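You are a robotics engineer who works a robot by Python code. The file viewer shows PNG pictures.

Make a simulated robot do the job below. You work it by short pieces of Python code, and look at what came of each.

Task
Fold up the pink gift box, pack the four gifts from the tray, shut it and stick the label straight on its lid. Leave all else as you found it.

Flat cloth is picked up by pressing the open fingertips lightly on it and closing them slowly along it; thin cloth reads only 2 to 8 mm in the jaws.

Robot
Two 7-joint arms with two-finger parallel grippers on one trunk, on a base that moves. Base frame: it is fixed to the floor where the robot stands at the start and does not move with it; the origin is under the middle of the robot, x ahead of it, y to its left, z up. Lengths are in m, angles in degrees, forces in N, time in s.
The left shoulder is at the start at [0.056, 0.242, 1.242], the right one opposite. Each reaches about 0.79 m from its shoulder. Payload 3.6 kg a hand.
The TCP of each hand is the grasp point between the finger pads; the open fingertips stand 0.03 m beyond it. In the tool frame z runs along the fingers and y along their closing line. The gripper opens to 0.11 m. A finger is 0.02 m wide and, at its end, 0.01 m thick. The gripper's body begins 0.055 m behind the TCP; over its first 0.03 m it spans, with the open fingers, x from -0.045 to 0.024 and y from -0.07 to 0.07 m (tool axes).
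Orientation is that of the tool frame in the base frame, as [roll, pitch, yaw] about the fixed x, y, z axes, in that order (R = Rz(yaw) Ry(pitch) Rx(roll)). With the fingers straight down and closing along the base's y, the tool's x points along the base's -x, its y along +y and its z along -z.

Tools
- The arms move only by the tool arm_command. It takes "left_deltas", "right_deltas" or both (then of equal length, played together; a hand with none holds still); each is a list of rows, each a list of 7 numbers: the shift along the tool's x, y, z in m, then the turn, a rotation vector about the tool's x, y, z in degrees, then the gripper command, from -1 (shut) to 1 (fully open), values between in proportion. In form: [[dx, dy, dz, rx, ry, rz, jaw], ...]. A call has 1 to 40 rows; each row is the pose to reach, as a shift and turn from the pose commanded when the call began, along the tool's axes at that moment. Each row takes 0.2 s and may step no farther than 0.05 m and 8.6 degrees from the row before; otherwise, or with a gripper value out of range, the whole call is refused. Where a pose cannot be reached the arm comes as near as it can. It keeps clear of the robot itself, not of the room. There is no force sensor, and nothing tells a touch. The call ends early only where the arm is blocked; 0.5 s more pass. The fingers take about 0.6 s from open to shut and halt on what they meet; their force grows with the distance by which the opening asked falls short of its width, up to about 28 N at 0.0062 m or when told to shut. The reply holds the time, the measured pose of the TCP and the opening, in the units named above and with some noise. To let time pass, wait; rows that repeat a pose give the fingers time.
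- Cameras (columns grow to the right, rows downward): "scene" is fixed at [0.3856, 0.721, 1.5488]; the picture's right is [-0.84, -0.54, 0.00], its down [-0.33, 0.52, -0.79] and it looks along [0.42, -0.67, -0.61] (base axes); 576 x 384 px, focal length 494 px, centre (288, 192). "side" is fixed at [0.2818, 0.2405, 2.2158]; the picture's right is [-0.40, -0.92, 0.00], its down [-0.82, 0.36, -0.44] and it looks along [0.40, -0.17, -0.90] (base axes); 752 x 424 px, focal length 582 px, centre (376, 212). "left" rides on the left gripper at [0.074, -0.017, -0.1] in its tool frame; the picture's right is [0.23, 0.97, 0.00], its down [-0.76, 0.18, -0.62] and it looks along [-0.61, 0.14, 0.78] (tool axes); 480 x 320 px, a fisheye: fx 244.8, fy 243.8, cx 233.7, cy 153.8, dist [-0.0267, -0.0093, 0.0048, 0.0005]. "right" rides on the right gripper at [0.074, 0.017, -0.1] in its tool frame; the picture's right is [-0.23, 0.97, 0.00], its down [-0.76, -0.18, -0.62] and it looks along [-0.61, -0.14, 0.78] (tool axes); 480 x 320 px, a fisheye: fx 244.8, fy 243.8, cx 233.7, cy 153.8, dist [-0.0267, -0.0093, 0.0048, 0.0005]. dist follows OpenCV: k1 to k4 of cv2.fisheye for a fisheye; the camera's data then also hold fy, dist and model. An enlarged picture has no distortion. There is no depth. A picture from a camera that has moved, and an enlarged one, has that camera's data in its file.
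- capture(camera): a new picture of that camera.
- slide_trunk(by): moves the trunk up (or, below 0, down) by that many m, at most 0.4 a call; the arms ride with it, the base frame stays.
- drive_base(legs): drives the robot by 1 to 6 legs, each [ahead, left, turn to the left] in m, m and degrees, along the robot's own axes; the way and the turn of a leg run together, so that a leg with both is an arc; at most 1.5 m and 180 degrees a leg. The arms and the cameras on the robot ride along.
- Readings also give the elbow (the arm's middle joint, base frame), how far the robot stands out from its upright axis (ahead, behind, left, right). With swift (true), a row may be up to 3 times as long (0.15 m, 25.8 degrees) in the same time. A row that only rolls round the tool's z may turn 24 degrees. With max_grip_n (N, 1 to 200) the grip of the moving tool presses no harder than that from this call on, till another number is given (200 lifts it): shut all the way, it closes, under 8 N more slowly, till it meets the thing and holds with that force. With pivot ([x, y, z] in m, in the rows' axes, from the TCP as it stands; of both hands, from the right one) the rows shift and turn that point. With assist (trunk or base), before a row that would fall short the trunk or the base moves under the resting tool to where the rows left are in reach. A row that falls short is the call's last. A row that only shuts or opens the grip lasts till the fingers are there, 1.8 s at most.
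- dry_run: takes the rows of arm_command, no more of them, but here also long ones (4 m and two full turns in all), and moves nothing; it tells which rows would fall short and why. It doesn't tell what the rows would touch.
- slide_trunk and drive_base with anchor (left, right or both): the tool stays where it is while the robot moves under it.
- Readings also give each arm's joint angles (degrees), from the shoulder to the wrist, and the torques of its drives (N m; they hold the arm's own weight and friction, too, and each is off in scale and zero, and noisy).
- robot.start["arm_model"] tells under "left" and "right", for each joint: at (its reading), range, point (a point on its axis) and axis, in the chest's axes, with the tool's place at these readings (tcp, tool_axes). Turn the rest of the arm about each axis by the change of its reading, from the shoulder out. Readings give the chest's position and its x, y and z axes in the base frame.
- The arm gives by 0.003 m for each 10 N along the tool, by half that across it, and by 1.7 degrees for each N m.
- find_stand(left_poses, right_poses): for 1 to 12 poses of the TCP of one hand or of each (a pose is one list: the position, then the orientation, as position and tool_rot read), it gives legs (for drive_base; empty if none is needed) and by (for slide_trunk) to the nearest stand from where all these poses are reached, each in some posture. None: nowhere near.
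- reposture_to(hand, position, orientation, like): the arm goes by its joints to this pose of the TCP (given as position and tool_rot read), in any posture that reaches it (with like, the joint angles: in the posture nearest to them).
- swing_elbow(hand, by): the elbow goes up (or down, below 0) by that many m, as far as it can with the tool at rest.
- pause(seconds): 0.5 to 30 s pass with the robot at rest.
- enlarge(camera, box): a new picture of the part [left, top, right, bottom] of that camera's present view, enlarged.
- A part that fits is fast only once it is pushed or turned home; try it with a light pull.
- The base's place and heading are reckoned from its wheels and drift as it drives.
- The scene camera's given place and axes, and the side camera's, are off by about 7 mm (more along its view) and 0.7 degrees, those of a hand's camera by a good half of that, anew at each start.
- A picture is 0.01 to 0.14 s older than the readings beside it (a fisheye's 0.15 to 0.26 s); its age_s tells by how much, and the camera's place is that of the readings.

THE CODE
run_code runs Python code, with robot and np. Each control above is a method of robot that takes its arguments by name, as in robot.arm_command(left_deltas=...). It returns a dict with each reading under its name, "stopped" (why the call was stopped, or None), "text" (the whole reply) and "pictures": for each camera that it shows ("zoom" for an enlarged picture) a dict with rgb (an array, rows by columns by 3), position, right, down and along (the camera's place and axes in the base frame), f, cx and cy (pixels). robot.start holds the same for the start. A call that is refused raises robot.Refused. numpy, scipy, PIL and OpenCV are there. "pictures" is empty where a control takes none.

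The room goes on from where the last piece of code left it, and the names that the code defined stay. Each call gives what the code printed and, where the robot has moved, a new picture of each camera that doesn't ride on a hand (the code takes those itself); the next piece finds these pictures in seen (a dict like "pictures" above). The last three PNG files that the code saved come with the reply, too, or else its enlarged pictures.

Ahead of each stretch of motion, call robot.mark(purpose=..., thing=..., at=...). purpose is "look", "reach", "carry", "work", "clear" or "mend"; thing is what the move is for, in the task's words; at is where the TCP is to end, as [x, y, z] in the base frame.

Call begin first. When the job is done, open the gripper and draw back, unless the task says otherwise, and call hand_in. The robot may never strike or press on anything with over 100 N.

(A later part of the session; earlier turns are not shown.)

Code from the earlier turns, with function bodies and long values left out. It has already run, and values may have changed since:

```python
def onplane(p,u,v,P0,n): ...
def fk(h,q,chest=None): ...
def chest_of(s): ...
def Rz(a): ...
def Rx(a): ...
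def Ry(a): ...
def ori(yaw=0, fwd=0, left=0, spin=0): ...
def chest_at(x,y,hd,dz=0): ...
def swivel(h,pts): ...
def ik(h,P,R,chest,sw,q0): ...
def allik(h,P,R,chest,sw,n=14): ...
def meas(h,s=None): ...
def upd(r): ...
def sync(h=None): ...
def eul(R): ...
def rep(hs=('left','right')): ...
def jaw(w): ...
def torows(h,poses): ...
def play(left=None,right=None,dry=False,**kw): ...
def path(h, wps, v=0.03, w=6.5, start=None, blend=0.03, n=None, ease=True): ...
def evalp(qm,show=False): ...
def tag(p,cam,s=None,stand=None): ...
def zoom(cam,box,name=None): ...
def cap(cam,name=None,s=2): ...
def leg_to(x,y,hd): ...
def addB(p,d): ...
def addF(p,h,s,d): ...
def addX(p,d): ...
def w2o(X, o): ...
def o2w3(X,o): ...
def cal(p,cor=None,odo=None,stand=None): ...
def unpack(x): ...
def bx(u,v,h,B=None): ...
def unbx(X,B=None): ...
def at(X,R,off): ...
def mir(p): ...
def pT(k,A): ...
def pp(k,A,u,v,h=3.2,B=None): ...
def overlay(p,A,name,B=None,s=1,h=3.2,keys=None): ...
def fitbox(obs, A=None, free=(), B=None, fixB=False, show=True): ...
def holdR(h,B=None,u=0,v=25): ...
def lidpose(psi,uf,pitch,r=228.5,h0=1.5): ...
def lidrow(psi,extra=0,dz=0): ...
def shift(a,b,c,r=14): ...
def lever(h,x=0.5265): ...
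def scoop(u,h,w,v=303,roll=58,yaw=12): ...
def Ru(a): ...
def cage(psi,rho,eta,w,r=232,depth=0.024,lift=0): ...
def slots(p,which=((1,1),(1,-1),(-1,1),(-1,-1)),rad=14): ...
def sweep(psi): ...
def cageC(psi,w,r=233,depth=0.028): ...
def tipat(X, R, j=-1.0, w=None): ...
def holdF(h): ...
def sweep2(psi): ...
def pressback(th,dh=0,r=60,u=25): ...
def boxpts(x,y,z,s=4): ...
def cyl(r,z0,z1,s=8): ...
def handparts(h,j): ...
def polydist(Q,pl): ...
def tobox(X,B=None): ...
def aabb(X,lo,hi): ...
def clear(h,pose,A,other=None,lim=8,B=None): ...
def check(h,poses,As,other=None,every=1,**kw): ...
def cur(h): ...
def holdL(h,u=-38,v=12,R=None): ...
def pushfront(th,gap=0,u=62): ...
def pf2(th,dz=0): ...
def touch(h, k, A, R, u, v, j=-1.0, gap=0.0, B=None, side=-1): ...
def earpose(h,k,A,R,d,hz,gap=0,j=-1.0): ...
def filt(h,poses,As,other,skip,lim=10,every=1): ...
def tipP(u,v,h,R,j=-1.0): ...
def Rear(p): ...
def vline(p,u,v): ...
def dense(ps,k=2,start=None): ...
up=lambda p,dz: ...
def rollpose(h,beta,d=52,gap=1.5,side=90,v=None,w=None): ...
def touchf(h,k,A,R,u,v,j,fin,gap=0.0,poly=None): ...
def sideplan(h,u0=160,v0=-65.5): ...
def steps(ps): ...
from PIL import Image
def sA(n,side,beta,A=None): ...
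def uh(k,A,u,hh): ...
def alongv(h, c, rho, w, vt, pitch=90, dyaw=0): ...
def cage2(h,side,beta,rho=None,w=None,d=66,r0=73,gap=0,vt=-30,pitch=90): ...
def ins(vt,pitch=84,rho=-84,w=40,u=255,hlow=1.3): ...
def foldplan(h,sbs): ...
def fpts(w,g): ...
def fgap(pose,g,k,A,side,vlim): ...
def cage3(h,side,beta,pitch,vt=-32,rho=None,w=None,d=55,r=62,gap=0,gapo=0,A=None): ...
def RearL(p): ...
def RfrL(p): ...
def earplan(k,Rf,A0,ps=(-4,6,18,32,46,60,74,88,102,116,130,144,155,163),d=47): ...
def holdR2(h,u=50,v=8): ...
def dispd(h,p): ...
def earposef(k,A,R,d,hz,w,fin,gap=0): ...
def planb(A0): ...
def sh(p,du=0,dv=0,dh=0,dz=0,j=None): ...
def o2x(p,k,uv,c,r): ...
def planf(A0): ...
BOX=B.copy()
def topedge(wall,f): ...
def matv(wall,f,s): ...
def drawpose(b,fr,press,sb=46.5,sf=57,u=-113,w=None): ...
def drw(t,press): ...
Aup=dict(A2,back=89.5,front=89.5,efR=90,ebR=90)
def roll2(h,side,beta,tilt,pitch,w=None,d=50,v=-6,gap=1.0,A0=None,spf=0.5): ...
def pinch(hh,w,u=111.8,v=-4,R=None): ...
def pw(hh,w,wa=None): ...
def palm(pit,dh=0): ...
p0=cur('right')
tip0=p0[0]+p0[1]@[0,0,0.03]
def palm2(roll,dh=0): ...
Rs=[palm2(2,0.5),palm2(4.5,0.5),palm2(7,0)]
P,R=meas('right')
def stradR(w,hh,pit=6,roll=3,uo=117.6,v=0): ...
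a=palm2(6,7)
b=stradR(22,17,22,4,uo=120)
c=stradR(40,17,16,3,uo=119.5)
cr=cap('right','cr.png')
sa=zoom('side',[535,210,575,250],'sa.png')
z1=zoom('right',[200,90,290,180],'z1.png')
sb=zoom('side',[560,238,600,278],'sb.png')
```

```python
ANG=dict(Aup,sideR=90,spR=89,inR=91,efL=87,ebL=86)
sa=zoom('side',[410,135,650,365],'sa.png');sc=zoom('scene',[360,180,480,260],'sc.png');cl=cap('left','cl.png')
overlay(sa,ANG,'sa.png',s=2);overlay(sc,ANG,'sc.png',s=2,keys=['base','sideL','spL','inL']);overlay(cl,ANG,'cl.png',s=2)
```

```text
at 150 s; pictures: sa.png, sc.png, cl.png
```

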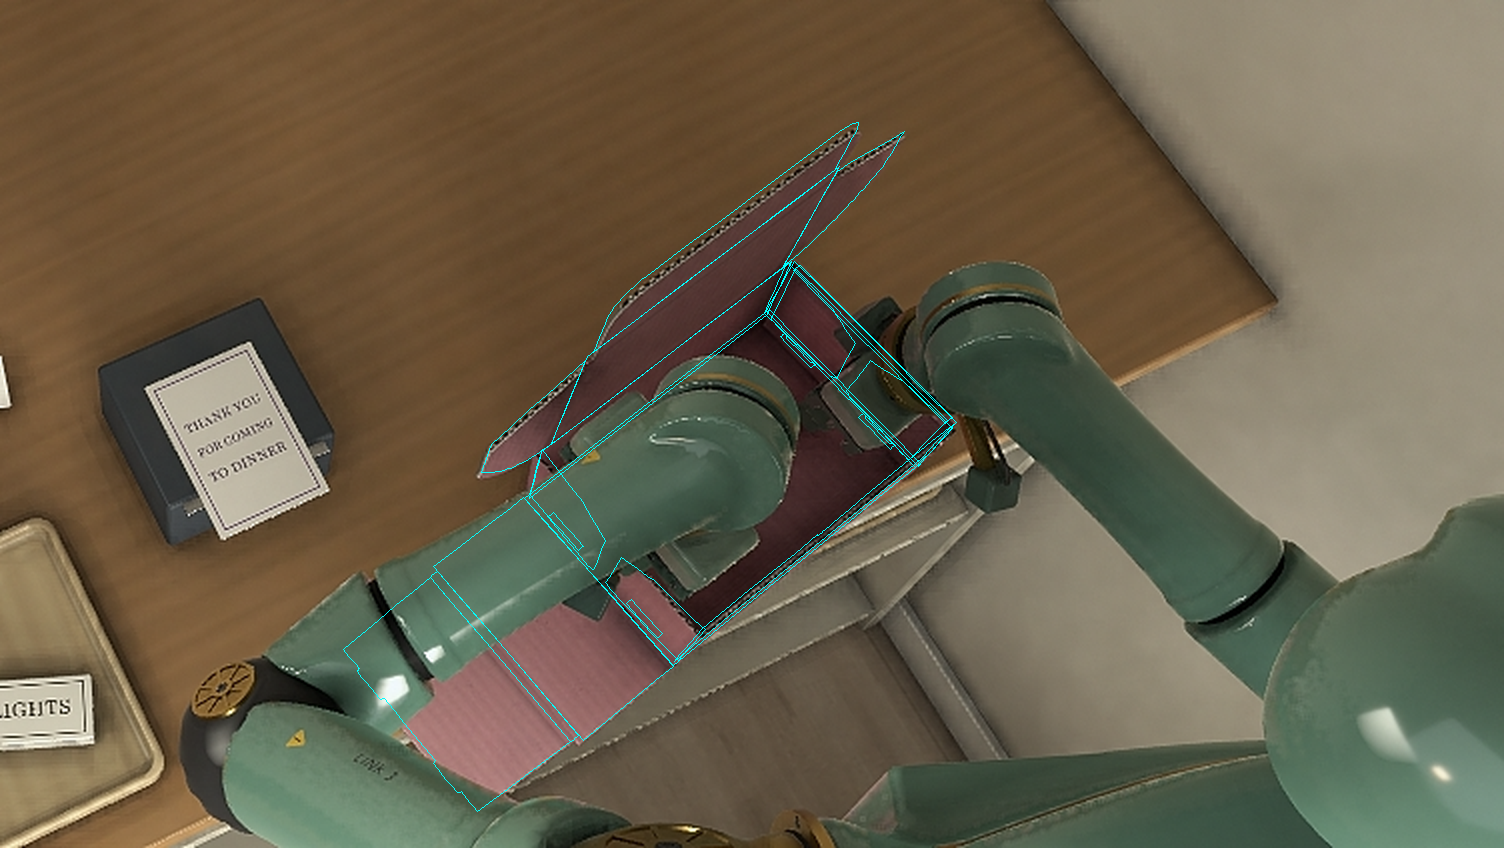

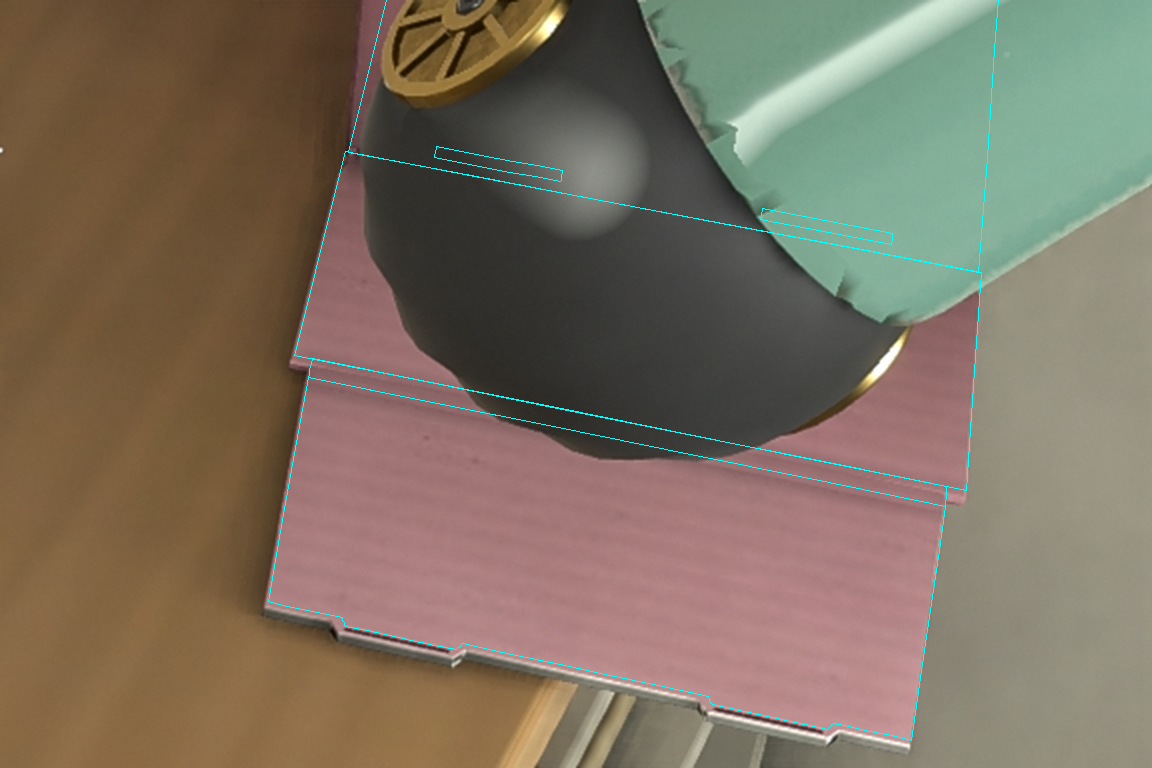

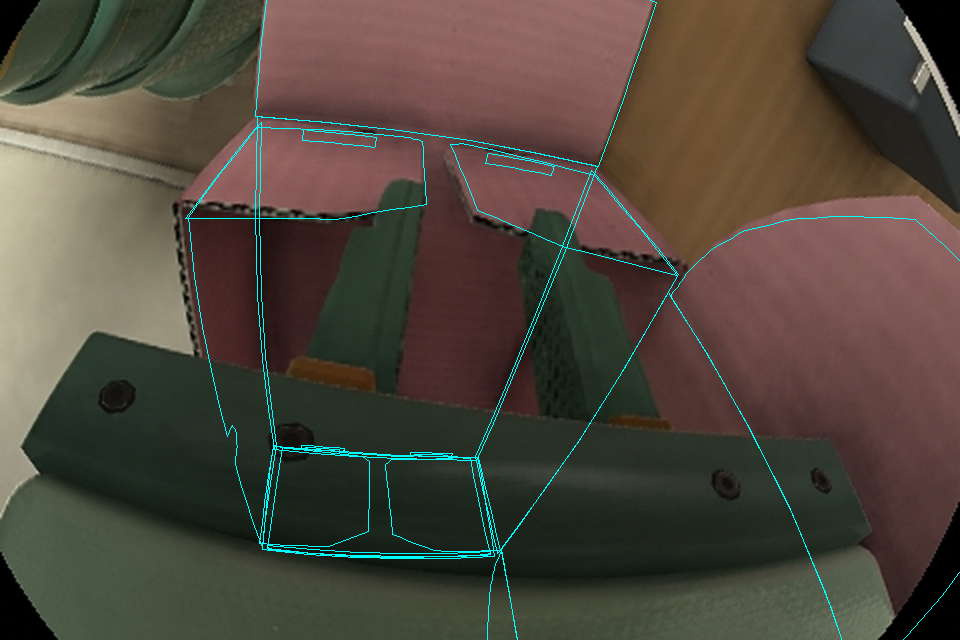

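```python
BOX[:2]=bx(-2.3,0,0)[:2]
ANG.update(back=84.5,front=85)
HR=stradR(90,-1.2,6,3,uo=117.8)
print(unbx(HR[0]+HR[1]@[0.01,0.05,0.03]),unbx(HR[0]+HR[1]@[0.01,-0.05,0.03]))
HR=stradR(90,3.0,6,3.5,uo=117.8);print(unbx(HR[0]+HR[1]@[0.01,0.055,0.03]),unbx(HR[0]+HR[1]@[0.01,-0.05,0.03]))
A0=dict(ANG,efL=88,ebL=88)
def rl(s,b,t,p,w,d,v): return roll2('left',s,b,t,p,w,d=d,v=v,A0=dict(A0,efL=90,ebL=90) if s>80 else A0)
LL1=[rl(*x) for x in((0,0,60,0,0,56,-17),(7,0,60,0,0,55,-17),(16,1,60,0,0,54,-17),(27,1,60,1,0,53,-17),(39,2,58,2,0,53,-17),(51,2,55,3,0,53,-16),(63,2,51,4,0,53,-16),(74,3,47,5,0,53,-15),(83,3,44,6,0,54,-15),(90,4,41,7,0,54,-14),(91,16,38,8,14,55,-14),(91,30,35,9,34,55,-13))]
LL2=[rl(*x) for x in((91,45,32,9,52,56,-12),(91,60,29,10,66,56,-11),(90.5,75,26,10,72,57,-10),(90,90,23,10,68,57,-9),(90,104,20,10,None,58,-8),(90,119,16,10,None,59,-7),(90,134,12,10,None,60,-6),(90,148,7,10,None,62,-5))]
for p,A,w in LL1+LL2:
    c=clear('left',p,A,HR,lim=8);print(A['sideL'],A['spL']*2,w,unbx(p[0]+p[1]@[0,-(w/2+5)/1000,0.03]).round(),c)
L0=cur('left');s0=LL1[0][0]
Lg=path('left',[sh(L0,dh=14,j=jaw(0.04)),(sh(L0,du=-45,dv=-12,dh=30)[0],ori(BOX[2],5,-12,-72),-0.5),(at(bx(-250,-17,65),ori(BOX[2],2,-42,-25),[0,0,0.03]),ori(BOX[2],2,-42,-25),-1),sh(s0,du=-42,dh=22),sh(s0,du=-36,dh=-4),sh(s0,dh=-5,du=-2)],v=0.03,w=7.5,blend=0.008)
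print(len(Lg));check('left',Lg,A0,HR,lim=8)
Rg=path('right',[stradR(90,12,8,3.5,uo=118.5),HR],v=0.012,blend=0.002)
print(len(Rg));check('right',Rg,A0,Lg,lim=6)
r=play(left=Lg+[x[0] for x in LL1+LL2],right=Rg,dry=True)
```

```text
[22.9849 -9.9452 -7.2158] [122.8479  -9.9452  -1.9822]
[18.0503 -9.9452 -4.1482] [122.8545  -9.9452   2.2619]
0 0.0 0 [-254.  -17.  -23.] {'f-/inL': 0.0, 'body/table': 0.0}
7 0.0 0 [-254.  -17.    2.] {'f-/inL': 0.4}
16 1.0 0 [-250.  -17.   29.] {'f-/inL': -0.0}
27 1.0 0 [-239.  -17.   59.] {'f-/inL': -0.0}
39 2.0 0 [-224.  -17.   85.] {'f-/inL': -0.0}
51 2.0 0 [-204.  -16.  106.] {'f-/inL': -0.0}
63 2.0 0 [-180.  -16.  123.] {'f-/inL': -0.0}
74 3.0 0 [-154.  -15.  134.] {'f-/inL': -0.0}
83 3.0 0 [-133.  -15.  140.] {'f+/inL': 7.7, 'f-/inL': -0.0}
90 4.0 0 [-115.  -14.  141.] {'f+/inL': 7.1, 'f-/inL': -0.0}
91 16.0 14 [-100.  -14.  141.] {'f-/inL': -0.0}
91 30.0 34 [-86. -13. 136.] {'f-/inL': 0.0}
91 45.0 52 [-72. -12. 128.] {'f-/inL': -0.0}
91 60.0 66 [-61. -11. 116.] {'f-/inL': 0.0}
90.5 75.0 72 [-54. -10. 104.] {'f-/inL': -0.0}
90 90.0 68 [-51.  -9.  90.] {'f+/efL': 6.2, 'f+/sideL': 3.2, 'f-/inL': 0.0}
90 104.0 66 [-50.  -8.  76.] {'f+/efL': 4.6, 'f+/sideL': 1.6, 'f-/inL': -0.0}
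90 119.0 62 [-53.  -7.  60.] {'f+/efL': 4.9, 'f+/sideL': 1.9, 'f-/inL': 0.0}
90 134.0 54 [-59.  -6.  46.] {'f+/ebL': 6.8, 'f+/efL': 4.8, 'f+/sideL': 1.8, 'f-/inL': 0.0}
90 148.0 44 [-68.  -5.  33.] {'f+/ebL': 5.7, 'f+/efL': 4.7, 'f+/sideL': 1.7, 'f-/inL': -0.0}
19
l 0 {'f+/ebL': 4.8, 'f-/efL': 1.1}
l 1 {'f-/efL': 7.6}
l 16 {'body/table': 2.5}
l 17 {'body/table': 0.0}
l 18 {'f-/inL': 5.2, 'body/table': 0.0}
5
r 0 {'f-/sideR': 3.1, 'f-/spR': 4.5}
r 1 {'f+/base': 4.5, 'f-/efR': 5.1, 'f-/sideR': 1.7, 'f-/spR': 3.1}
r 2 {'f+/base': 1.9, 'f+/table': 5.1, 'f-/efR': 3.9, 'f-/sideR': 0.2, 'f-/spR': 1.7}
r 3 {'f+/base': -1.6, 'f+/table': 0.0, 'f-/base': 5.6, 'f-/ebR': 4.8, 'f-/efR': 2.5, 'f-/sideR': -1.1, 'f-/spR': 0.4, 'f-/inR': 5.6, 'f-/table': 5.5, 'body/spR': 5.9}
r 4 {'f+/base': -1.6, 'f+/table': 0.0, 'f-/base': 4.7, 'f-/ebR': 4.3, 'f-/efR': 2.0, 'f-/sideR': -1.5, 'f-/spR': 0.1, 'f-/inR': 5.2, 'f-/table': 2.0, 'body/sideR': 4.7, 'body/spR': 2.7, 'body/inR': 4.3}
left hand would fall short: row 27, 28, 29, 30, 31 (row 27: joint 4 at its end (1 is at the shoulder); short by 0.015 m and 2.0 degrees; another posture of the arm reaches the last pose; with assist the robot looks for a place from which the rows are in reach)
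at 150 s; pictures: scene, side
```

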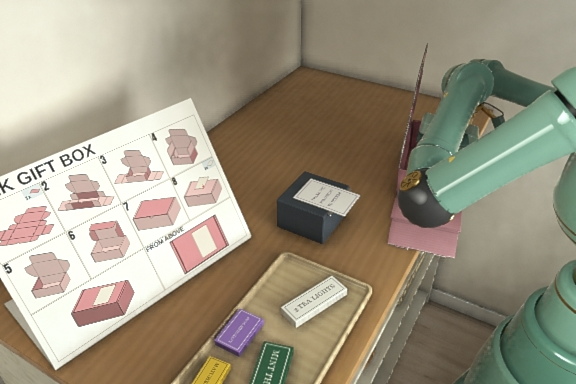

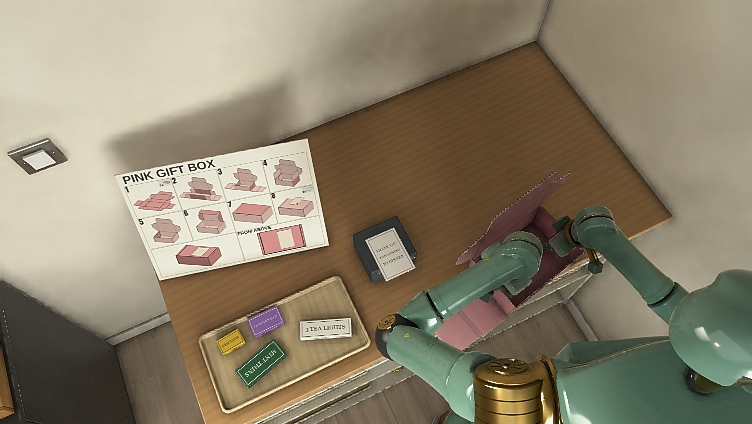

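```python
HR=stradR(90,3.0,6,3.5,uo=121)
LL1=[rl(*x) for x in((0,0,60,13,0,56,-17),(7,0,61,11,0,55,-17),(16,1,62,9,0,54,-17),(27,1,62,7,0,53,-17),(39,2,62,5,0,53,-17),(51,2,61,3,0,53,-16),(63,2,60,1,0,53,-16),(74,3,58,0,0,53,-15),(83,3,56,-1,0,54,-15),(90,4,53,-2,0,54,-14),(91,16,47,-2,14,55,-14),(91,30,41,-2,34,55,-13))]
LL2=[rl(*x) for x in((91,45,35,-1,52,56,-12),(91,60,30,1,66,56,-11),(90.5,75,26,3,72,57,-10),(90,90,23,5,69,57,-9),(90,104,20,7,None,58,-8),(90,119,16,8,None,59,-7),(90,134,12,9,None,60,-6),(90,148,7,10,None,62,-5))]
for p,A,w in LL1+LL2:
    c=clear('left',p,A,HR,lim=10);print(A['sideL'],A['spL']*2,w,unbx(p[0]+p[1]@[0,-(w/2+5)/1000,0.03]).round(),c)
s0=LL1[0][0];Rm=ori(BOX[2],6,-42,-25)
Lg=path('left',[sh(L0,dh=15,j=jaw(0.04)),(sh(L0,du=-45,dv=-8,dh=30)[0],ori(BOX[2],5,-12,-72),-0.5),(at(bx(-250,-15,60),Rm,[0,0,0.03]),Rm,-1),sh(s0,du=-40,dh=24),sh(s0,du=-35,dh=-3),sh(s0,dh=-5,du=-2)],v=0.03,w=7.5,blend=0.008)
print(len(Lg));check('left',Lg,A0,HR,lim=10)
Rg=path('right',[stradR(90,12,8,3.5,uo=121.5),HR],v=0.012,blend=0.002)
r=play(left=Lg+[x[0] for x in LL1+LL2],right=Rg,dry=True)
```

```text
0 0.0 0 [-254.  -17.  -23.] {'f-/inL': 0.4}
7 0.0 0 [-255.  -17.   -2.] {'f-/inL': 0.2}
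16 1.0 0 [-250.  -17.   30.] {'f-/inL': 0.2}
27 1.0 0 [-239.  -17.   59.] {'f+/inL': 10.0, 'f-/inL': -0.0}
39 2.0 0 [-224.  -17.   85.] {'f+/inL': 9.7, 'f-/inL': 0.0}
51 2.0 0 [-204.  -16.  106.] {'f+/inL': 9.1, 'f-/inL': -0.0}
63 2.0 0 [-179.  -16.  123.] {'f+/inL': 8.2, 'f-/inL': -0.0}
74 3.0 0 [-153.  -15.  134.] {'f+/inL': 7.1, 'f-/inL': 0.0}
83 3.0 0 [-132.  -15.  140.] {'f+/inL': 6.2, 'f-/inL': -0.0}
90 4.0 0 [-114.  -14.  141.] {'f+/inL': 5.4, 'f-/inL': 0.0}
91 16.0 14 [-99. -14. 141.] {'f-/inL': -0.0}
91 30.0 34 [-85. -13. 135.] {'f-/inL': 0.0}
91 45.0 52 [-71. -12. 127.] {'f+/spL': 9.8, 'f+/inL': 9.7, 'f-/inL': -0.0}
91 60.0 66 [-60. -11. 115.] {'f+/sideL': 8.3, 'f+/spL': 8.7, 'f-/inL': -0.0}
90.5 75.0 72 [-54. -10. 103.] {'f+/sideL': 8.7, 'f-/inL': -0.0}
90 90.0 69 [-51.  -9.  89.] {'f+/efL': 7.4, 'f+/sideL': 4.4, 'f-/inL': 0.0}
90 104.0 66 [-50.  -8.  75.] {'f+/ebL': 9.5, 'f+/efL': 4.8, 'f+/sideL': 1.8, 'f-/inL': -0.0}
90 119.0 61 [-53.  -7.  60.] {'f+/ebL': 7.6, 'f+/efL': 4.1, 'f+/sideL': 1.1, 'f-/inL': -0.0}
90 134.0 54 [-59.  -6.  46.] {'f+/ebL': 6.8, 'f+/efL': 4.9, 'f+/sideL': 1.9, 'f-/inL': 0.0}
90 148.0 44 [-68.  -5.  33.] {'f+/ebL': 5.7, 'f+/efL': 4.7, 'f+/sideL': 1.7, 'f+/spL': 9.7, 'f-/inL': -0.0}
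20
l 0 {'f+/ebL': 4.9, 'f-/efL': 1.4}
l 1 {'f-/efL': 8.4}
l 19 {'f-/inL': 5.6}
every row is in reach
at 150 s; pictures: scene, side
```

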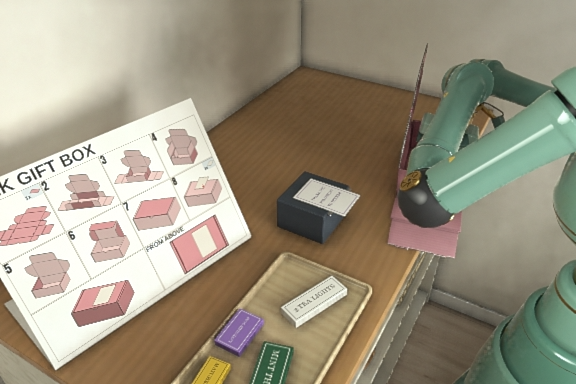

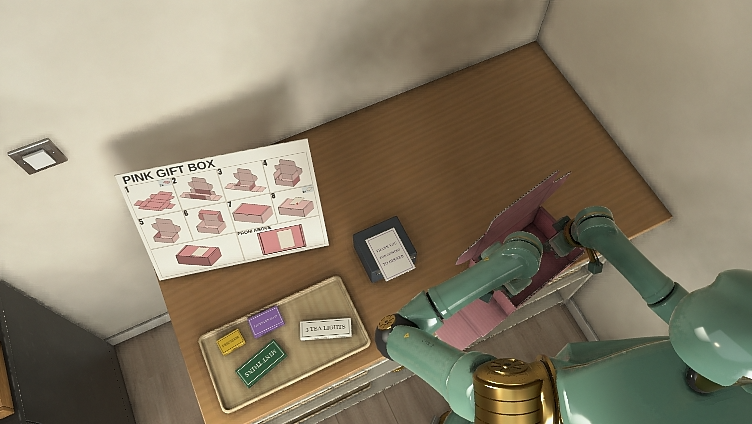

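```python
robot.mark(purpose='reach',thing='left side wall of the pink gift box',at=[float(x) for x in Lg[-1][0]])
r=play(left=[L0]*4+Lg,right=Rg);rep()
sa=zoom('side',[410,135,650,365],'sa.png');sc=zoom('scene',[360,110,520,280],'sc.png');cl=cap('left','cl.png')
overlay(sa,A0,'sa.png',s=2);overlay(sc,A0,'sc.png',s=2);overlay(cl,A0,'cl.png',s=2)
```

```text
left P [ 0.5128 -0.0135  0.8409] err mm [ 0.2  1.7 -1. ] rot err [-0.1 -0.2  0.1] open 0.0001 
    q [-43.  30.   5. 107. 119. -37.  -8.] elb [0.2127, 0.2197, 1.0949] tq [-2.39, 5.31, 2.16, 5.44, 0.5, -0.31, 0.06]
right P [ 0.6154 -0.3571  0.8957] err mm [-2.8  1.2  5.7] rot err [0.7 0.2 0.5] open 0.0892 
    q [  32.   -6.  -41.   79.   53. -122.   50.] elb [0.3262, -0.4557, 1.0411] tq [5.44, -5.53, -0.71, 1.56, 0.36, 0.34, 0.12]
at 155 s; pictures: scene, side, sa.png, sc.png, cl.png
```

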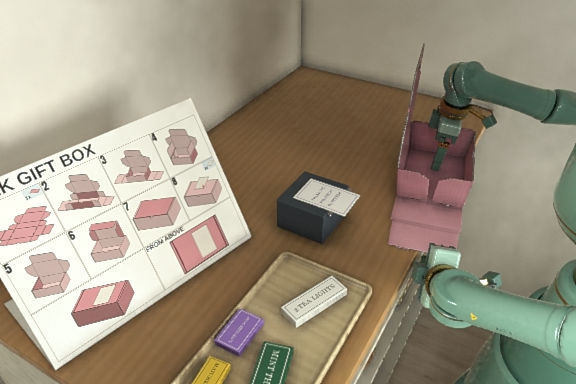

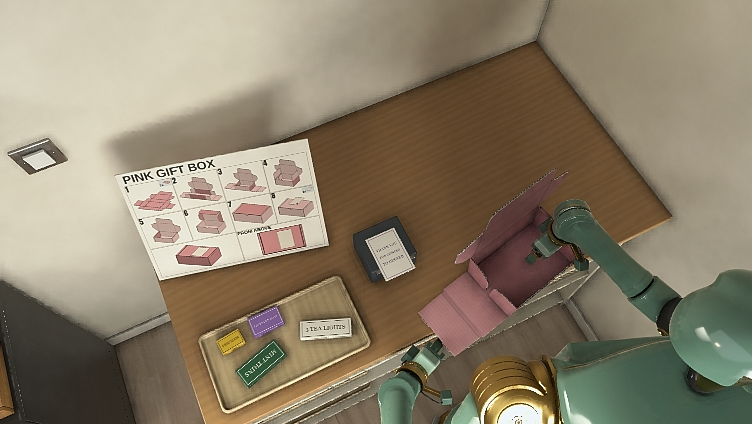

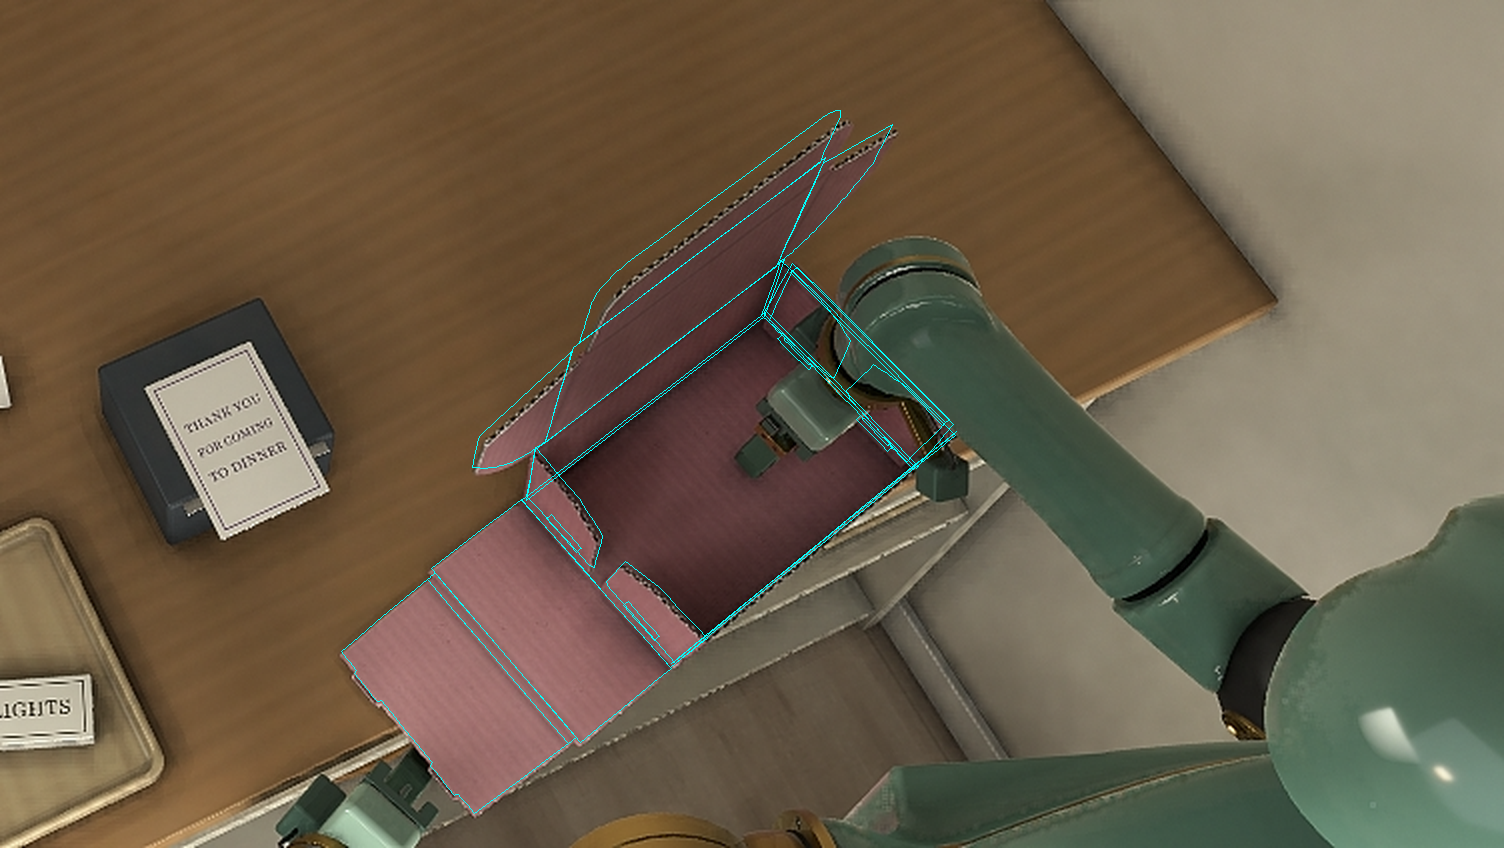

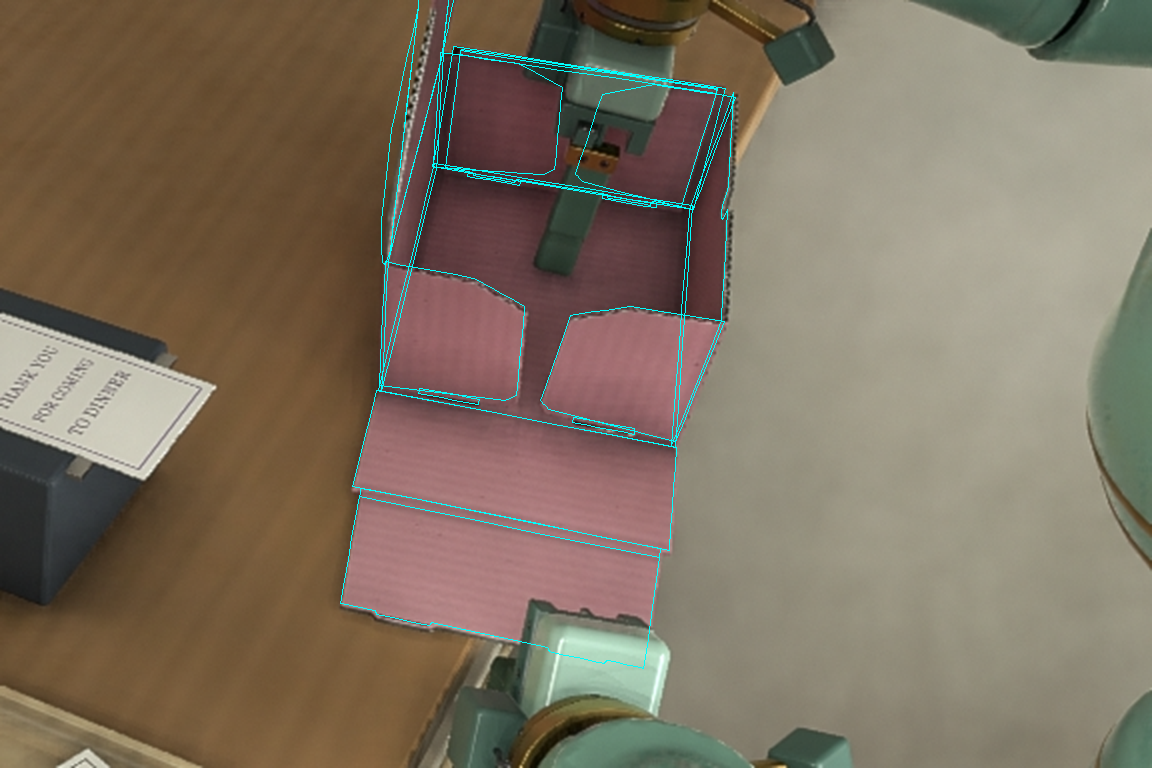

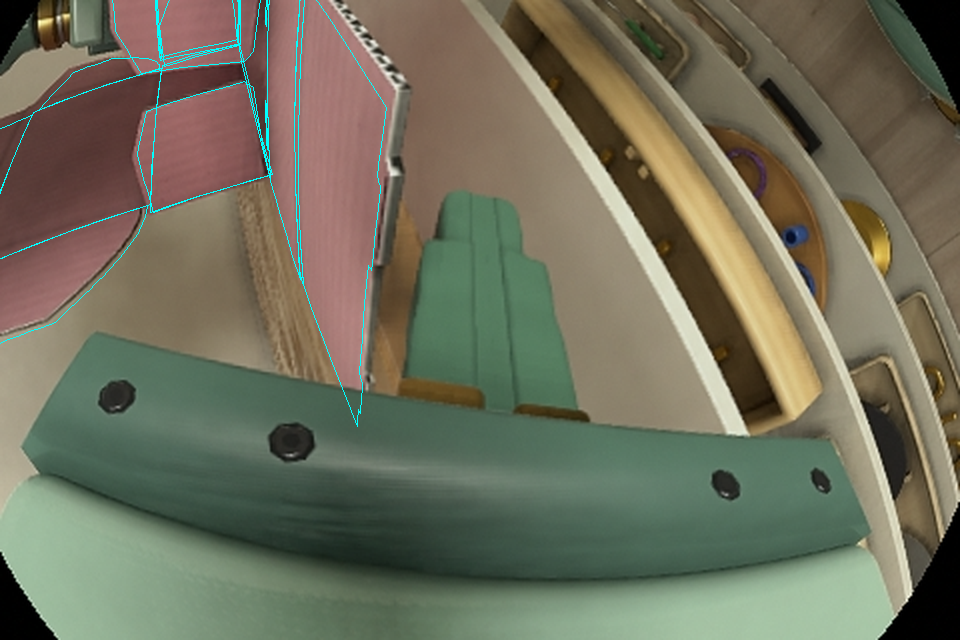

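```python
Ls=path('left',[sh(x[0],du=1.5) for x in LL1],v=0.02,w=6,blend=0.005)
print(len(Ls))
robot.mark(purpose='work',thing='left side wall of the pink gift box',at=[float(x) for x in Ls[-1][0]])
r=play(left=Ls);rep()
A=LL1[-1][1]
sa=zoom('side',[410,135,650,365],'sa.png');sc=zoom('scene',[360,110,520,280],'sc.png');cl=cap('left','cl.png')
overlay(sa,A,'sa.png',s=2);overlay(sc,A,'sc.png',s=2);overlay(cl,A,'cl.png',s=2)
```

```text
17
left P [ 0.5629 -0.1687  1.0063] err mm [-0.5  3.7  2.6] rot err [ 0.2 -0.4  0.1] open 0.0337 
    q [  7.  52. -29. 138.  72. -74. 107.] elb [0.4381, 0.2211, 1.1035] tq [7.57, 6.04, 3.35, 4.83, -0.17, 0.3, 0.14]
right P [ 0.617  -0.3562  0.8944] err mm [-1.2  2.1  4.4] rot err [0.8 0.2 0.5] open 0.0892 
    q [  32.   -6.  -41.   79.   53. -122.   49.] elb [0.3262, -0.4557, 1.0411] tq [6.35, -4.84, -0.46, 1.34, 0.24, 0.11, 0.13]
at 159 s; pictures: scene, side, sa.png, sc.png, cl.png
```

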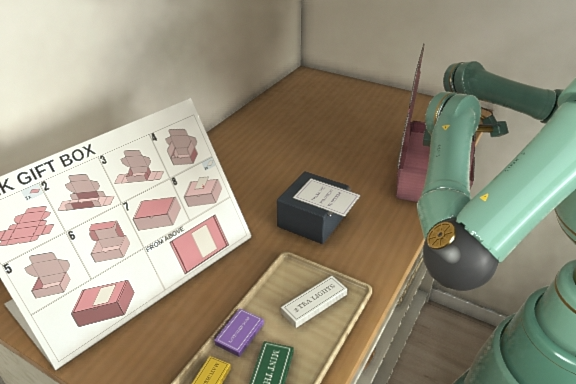

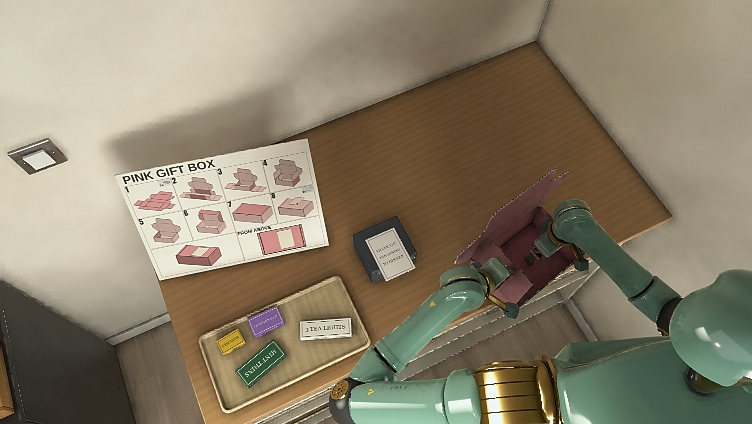

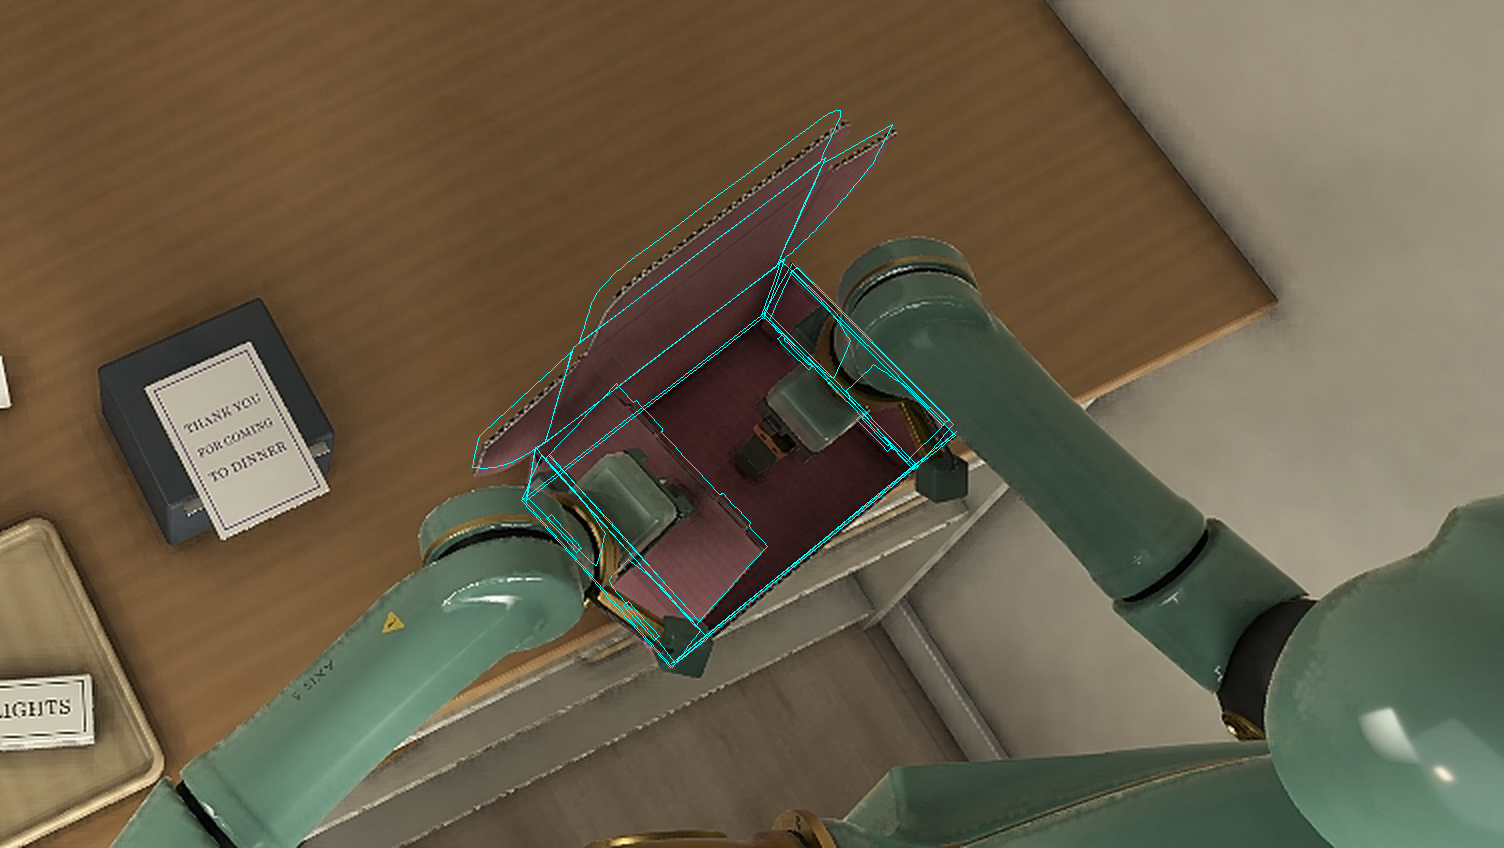

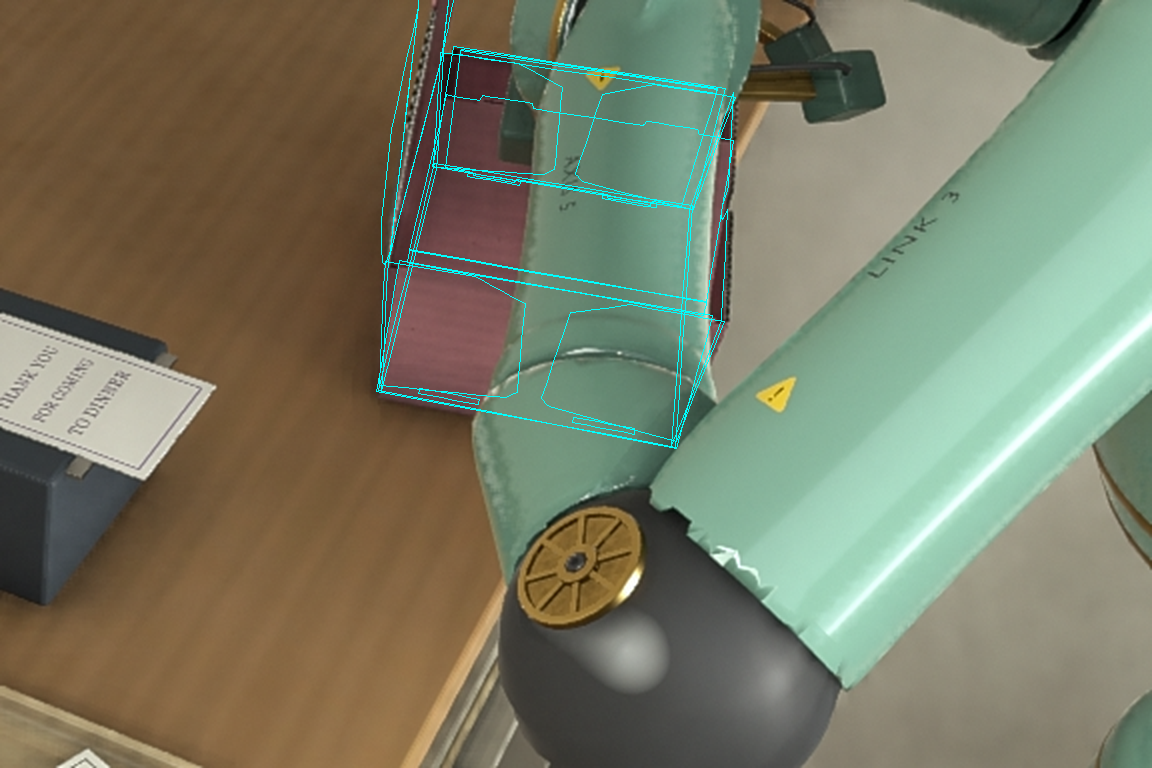

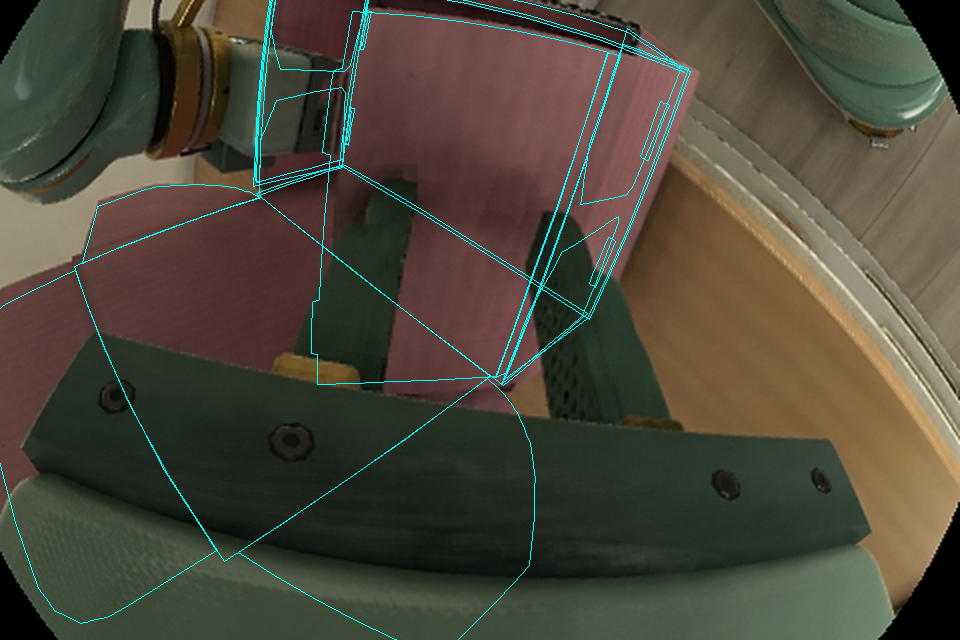

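```python
LL2=[rl(*x) for x in((91,45,35,-1,52,56,-11),(91,60,30,1,66,56,-8),(90.5,75,26,4,72,57,-5),(90,90,23,7,69,57,-2),(90,104,20,10,None,58,1),(90,119,16,12,None,59,4),(90,134,11,14,None,61,6),(90,148,5,16,None,64,8))]
def pwL(hh,w,wa=None,pit=18,v=9):
    wa=w if wa is None else wa;R=ori(BOX[2],pit,0);return at(bx(-114.7+wa/2+2.0,v,hh-1),R,[0,0,0.03]),R,(jaw(w/1000) if w>0 else -1.0)
Ls=path('left',[sh(x[0],du=2.2,dh=-1.2) for x in LL2],v=0.015,w=5.5,blend=0.003,ease=False)
Lq=[pwL(22,39),pwL(16,35.5),pwL(15,31),pwL(15,26,28),pwL(15.3,21,24),pwL(15.6,16,20),pwL(16,11,15),pwL(16,6,11),pwL(16,0,10)]
filt('left',[x[0] for x in LL2]+Lq,[x[1] for x in LL2]+[sA('L',90,165,A0)],HR,('inL','spL','sideL','efL','ebL'),lim=6)
print([round((p[2]+1)*55) for p in Ls],unbx(Ls[-1][0]+Ls[-1][1]@[0,0,0.03]))
r=play(left=Ls+Lq,dry=True)
if 'every row' in r['text']:
    robot.mark(purpose='work',thing='left inner wall of the pink gift box',at=[float(x) for x in Lq[-1][0]])
    r=play(left=Ls+Lq);rep()
    A=sA('L',90,180,A0)
    sa=zoom('side',[470,200,590,320],'sa.png');cl=cap('left','cl.png');cr=cap('right','cr.png')
    overlay(sa,A,'sa.png',s=2)
```

```text
l 10 {'body/spL': 4.9}
l 11 {'body/spL': 4.9}
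l 12 {'body/spL': 5.5}
l 13 {'body/spL': 5.6}
[49, 63, 71, 69, 65, 60, 53, 45] [-91.7439   8.      27.9467]
every row is in reach
left P [ 0.5777 -0.1793  0.9042] err mm [0.2 1.6 0.7] rot err [ 0.1 -0.6  0.1] open 0.0088 
    q [  24.   28.  -56.  118.   64. -133.  142.] elb [0.4737, 0.0892, 1.0433] tq [7.77, 1.14, 1.77, 5.36, -0.04, -0.22, 0.04]
right P [ 0.6166 -0.3583  0.896 ] err mm [-1.6  0.   6. ] rot err [0.8 0.2 0.5] open 0.0896 
    q [  32.   -6.  -40.   79.   53. -122.   49.] elb [0.3265, -0.4593, 1.0389] tq [5.79, -6.09, -0.95, 0.96, 0.23, 0.28, 0.11]
at 163 s; pictures: scene, side, cl.png, cr.png, sa.png
```

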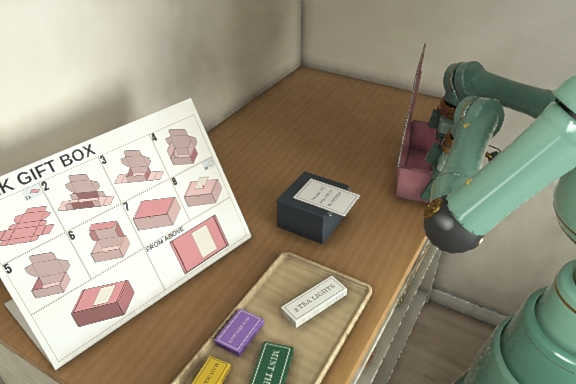

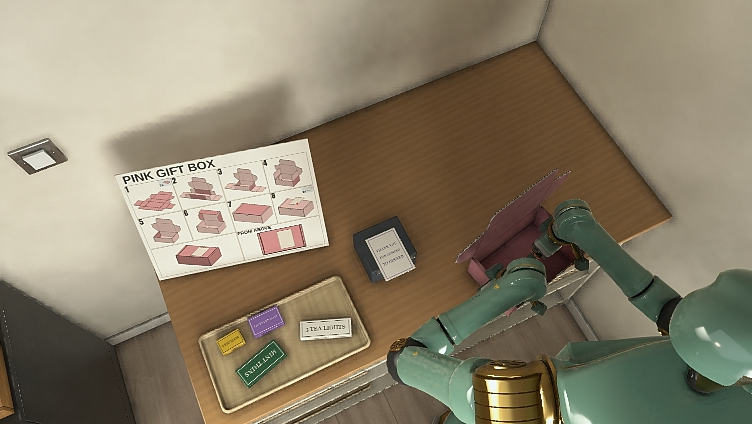

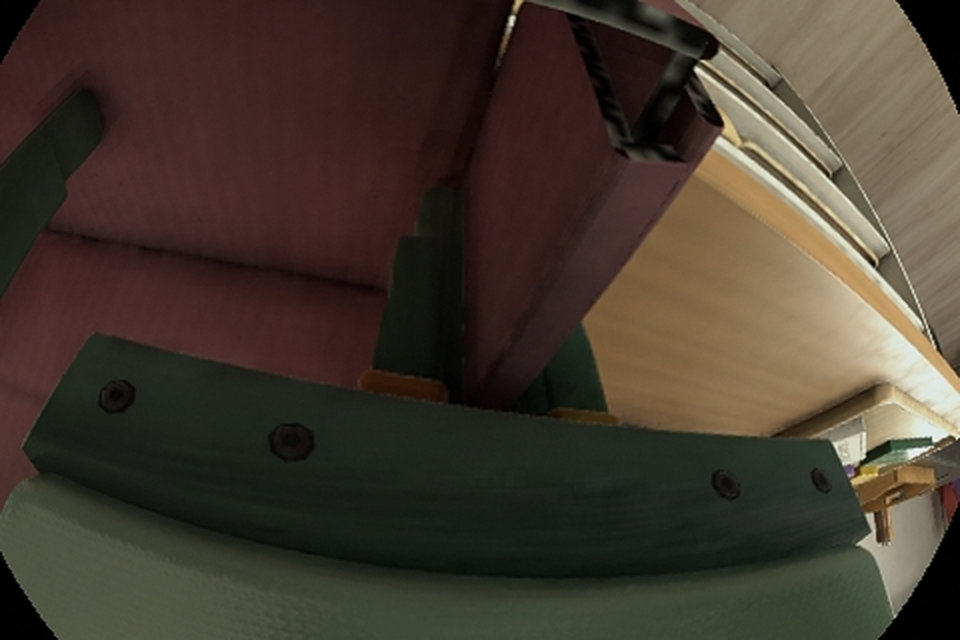

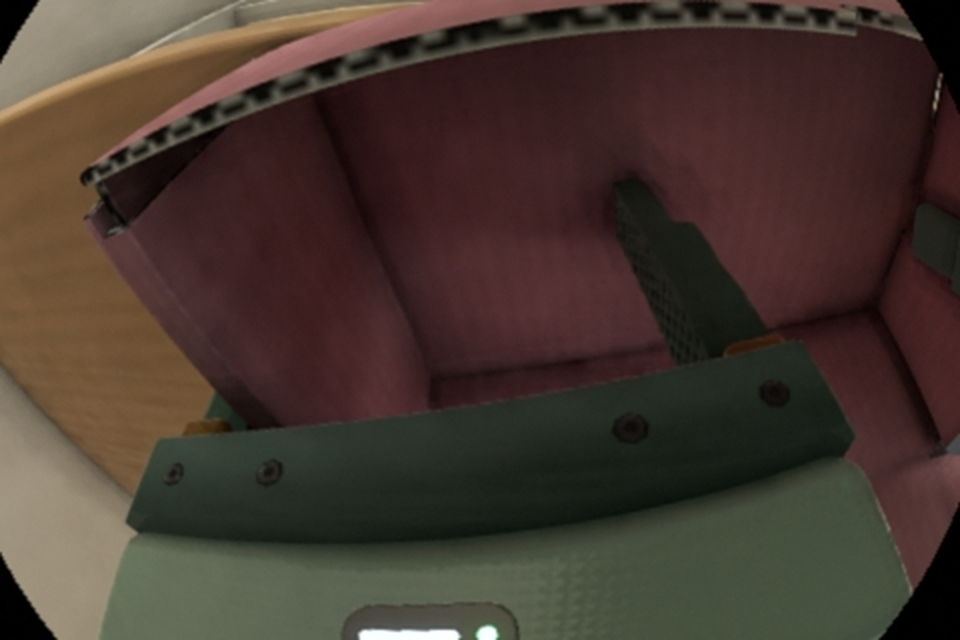

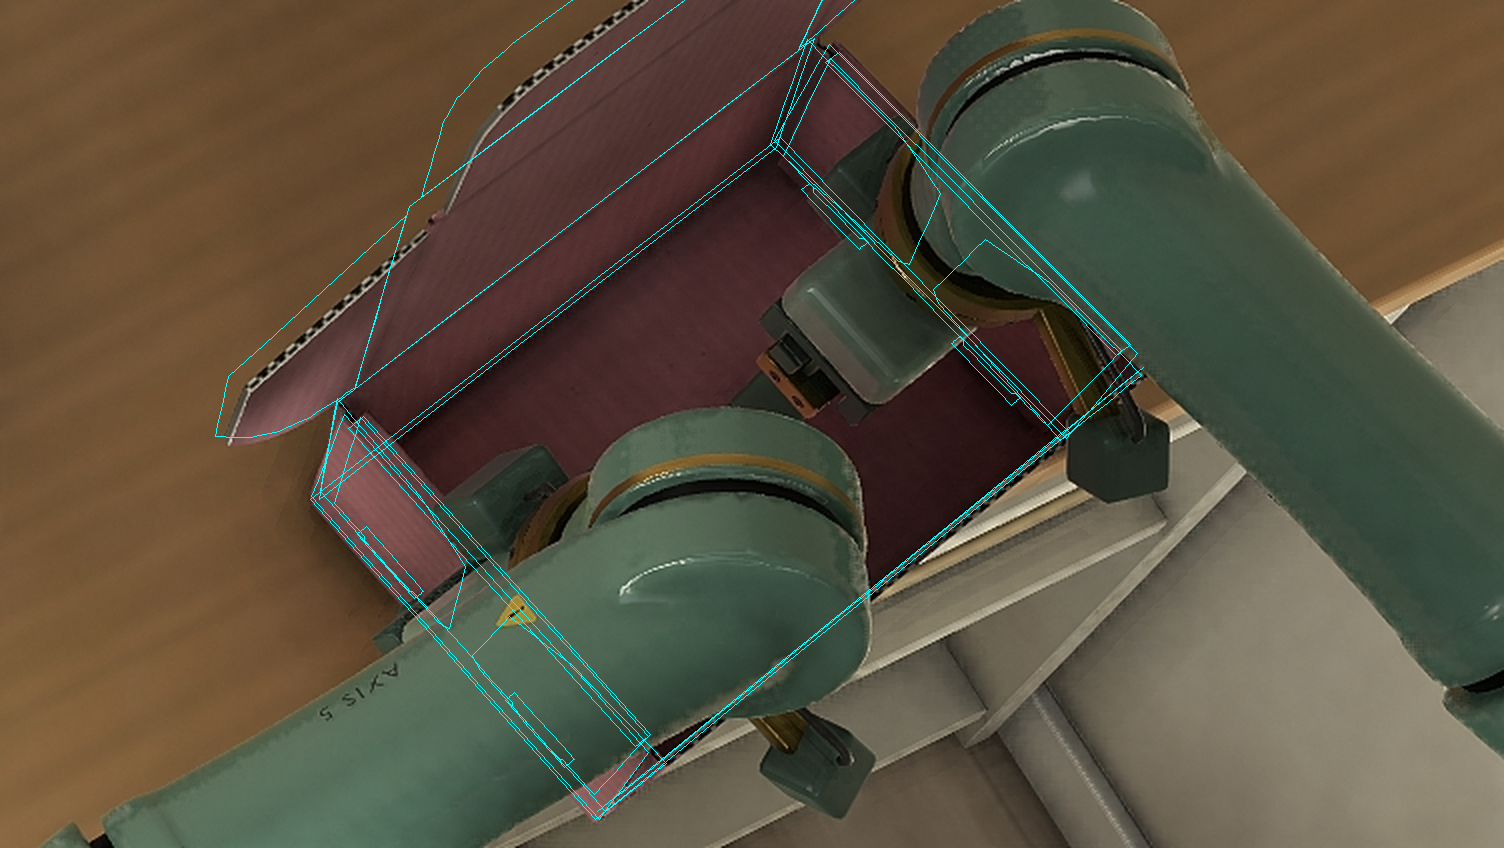

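```python
def palmL(pit,roll,hh):
    R=ori(BOX[2],pit,roll);return at(bx(-107.8-0.6*roll,9+20*(np.sin(np.radians(pit))-np.sin(np.radians(18))),hh),R,[0,0,0.03]),R,-1.0
Ls=[palmL(20,0,15),palmL(24,1,13),palmL(27,3,9.5),palmL(28,5,5.5),palmL(28,7,2.0)]
r=play(left=Ls,dry=True)
if 'every row' in r['text']:
    robot.mark(purpose='work',thing='left inner wall of the pink gift box',at=[float(x) for x in Ls[-1][0]])
    r=play(left=Ls,max_grip_n=9);rep()
    P,R=meas('left');print(unbx(P+R@[0,0,0.03]).round(1),unbx(P+R@[0.024,0,-0.055]).round(1))
    z1=zoom('left',[220,90,340,210],'z1.png');Image.fromarray(np.clip(z1['rgb']*1.3,0,255).astype(np.uint8)).resize((960,960),Image.LANCZOS).save('z1.png')
    z2=zoom('right',[400,0,480,170],'z2.png');Image.fromarray(np.clip(z2['rgb']*1.3,0,255).astype(np.uint8)).resize((960,960),Image.LANCZOS).save('z2.png')
    cl=cap('left','cl.png')
```

```text
every row is in reach
left P [ 0.5782 -0.1787  0.9   ] err mm [ 2.5  1.6 11.7] rot err [-2.3  0.2 -0.7] open 0.0135 
    q [  23.   25.  -60.  116.   57. -142.  145.] elb [0.4633, 0.0731, 1.0288] tq [-1.5, 0.77, -4.23, -0.46, 2.09, 1.61, -0.11]
right P [ 0.6167 -0.3569  0.8956] err mm [-1.5  1.4  5.6] rot err [0.8 0.2 0.5] open 0.0895 
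    q [  32.   -6.  -41.   79.   53. -122.   49.] elb [0.3265, -0.4593, 1.0389] tq [6.21, -6.1, -0.66, 1.12, 0.15, 0.28, 0.08]
[-111.7   14.7   13.4] [-107.1  -45.6   77.7]
at 164 s; pictures: scene, side, z1.png, z2.png, cl.png
```

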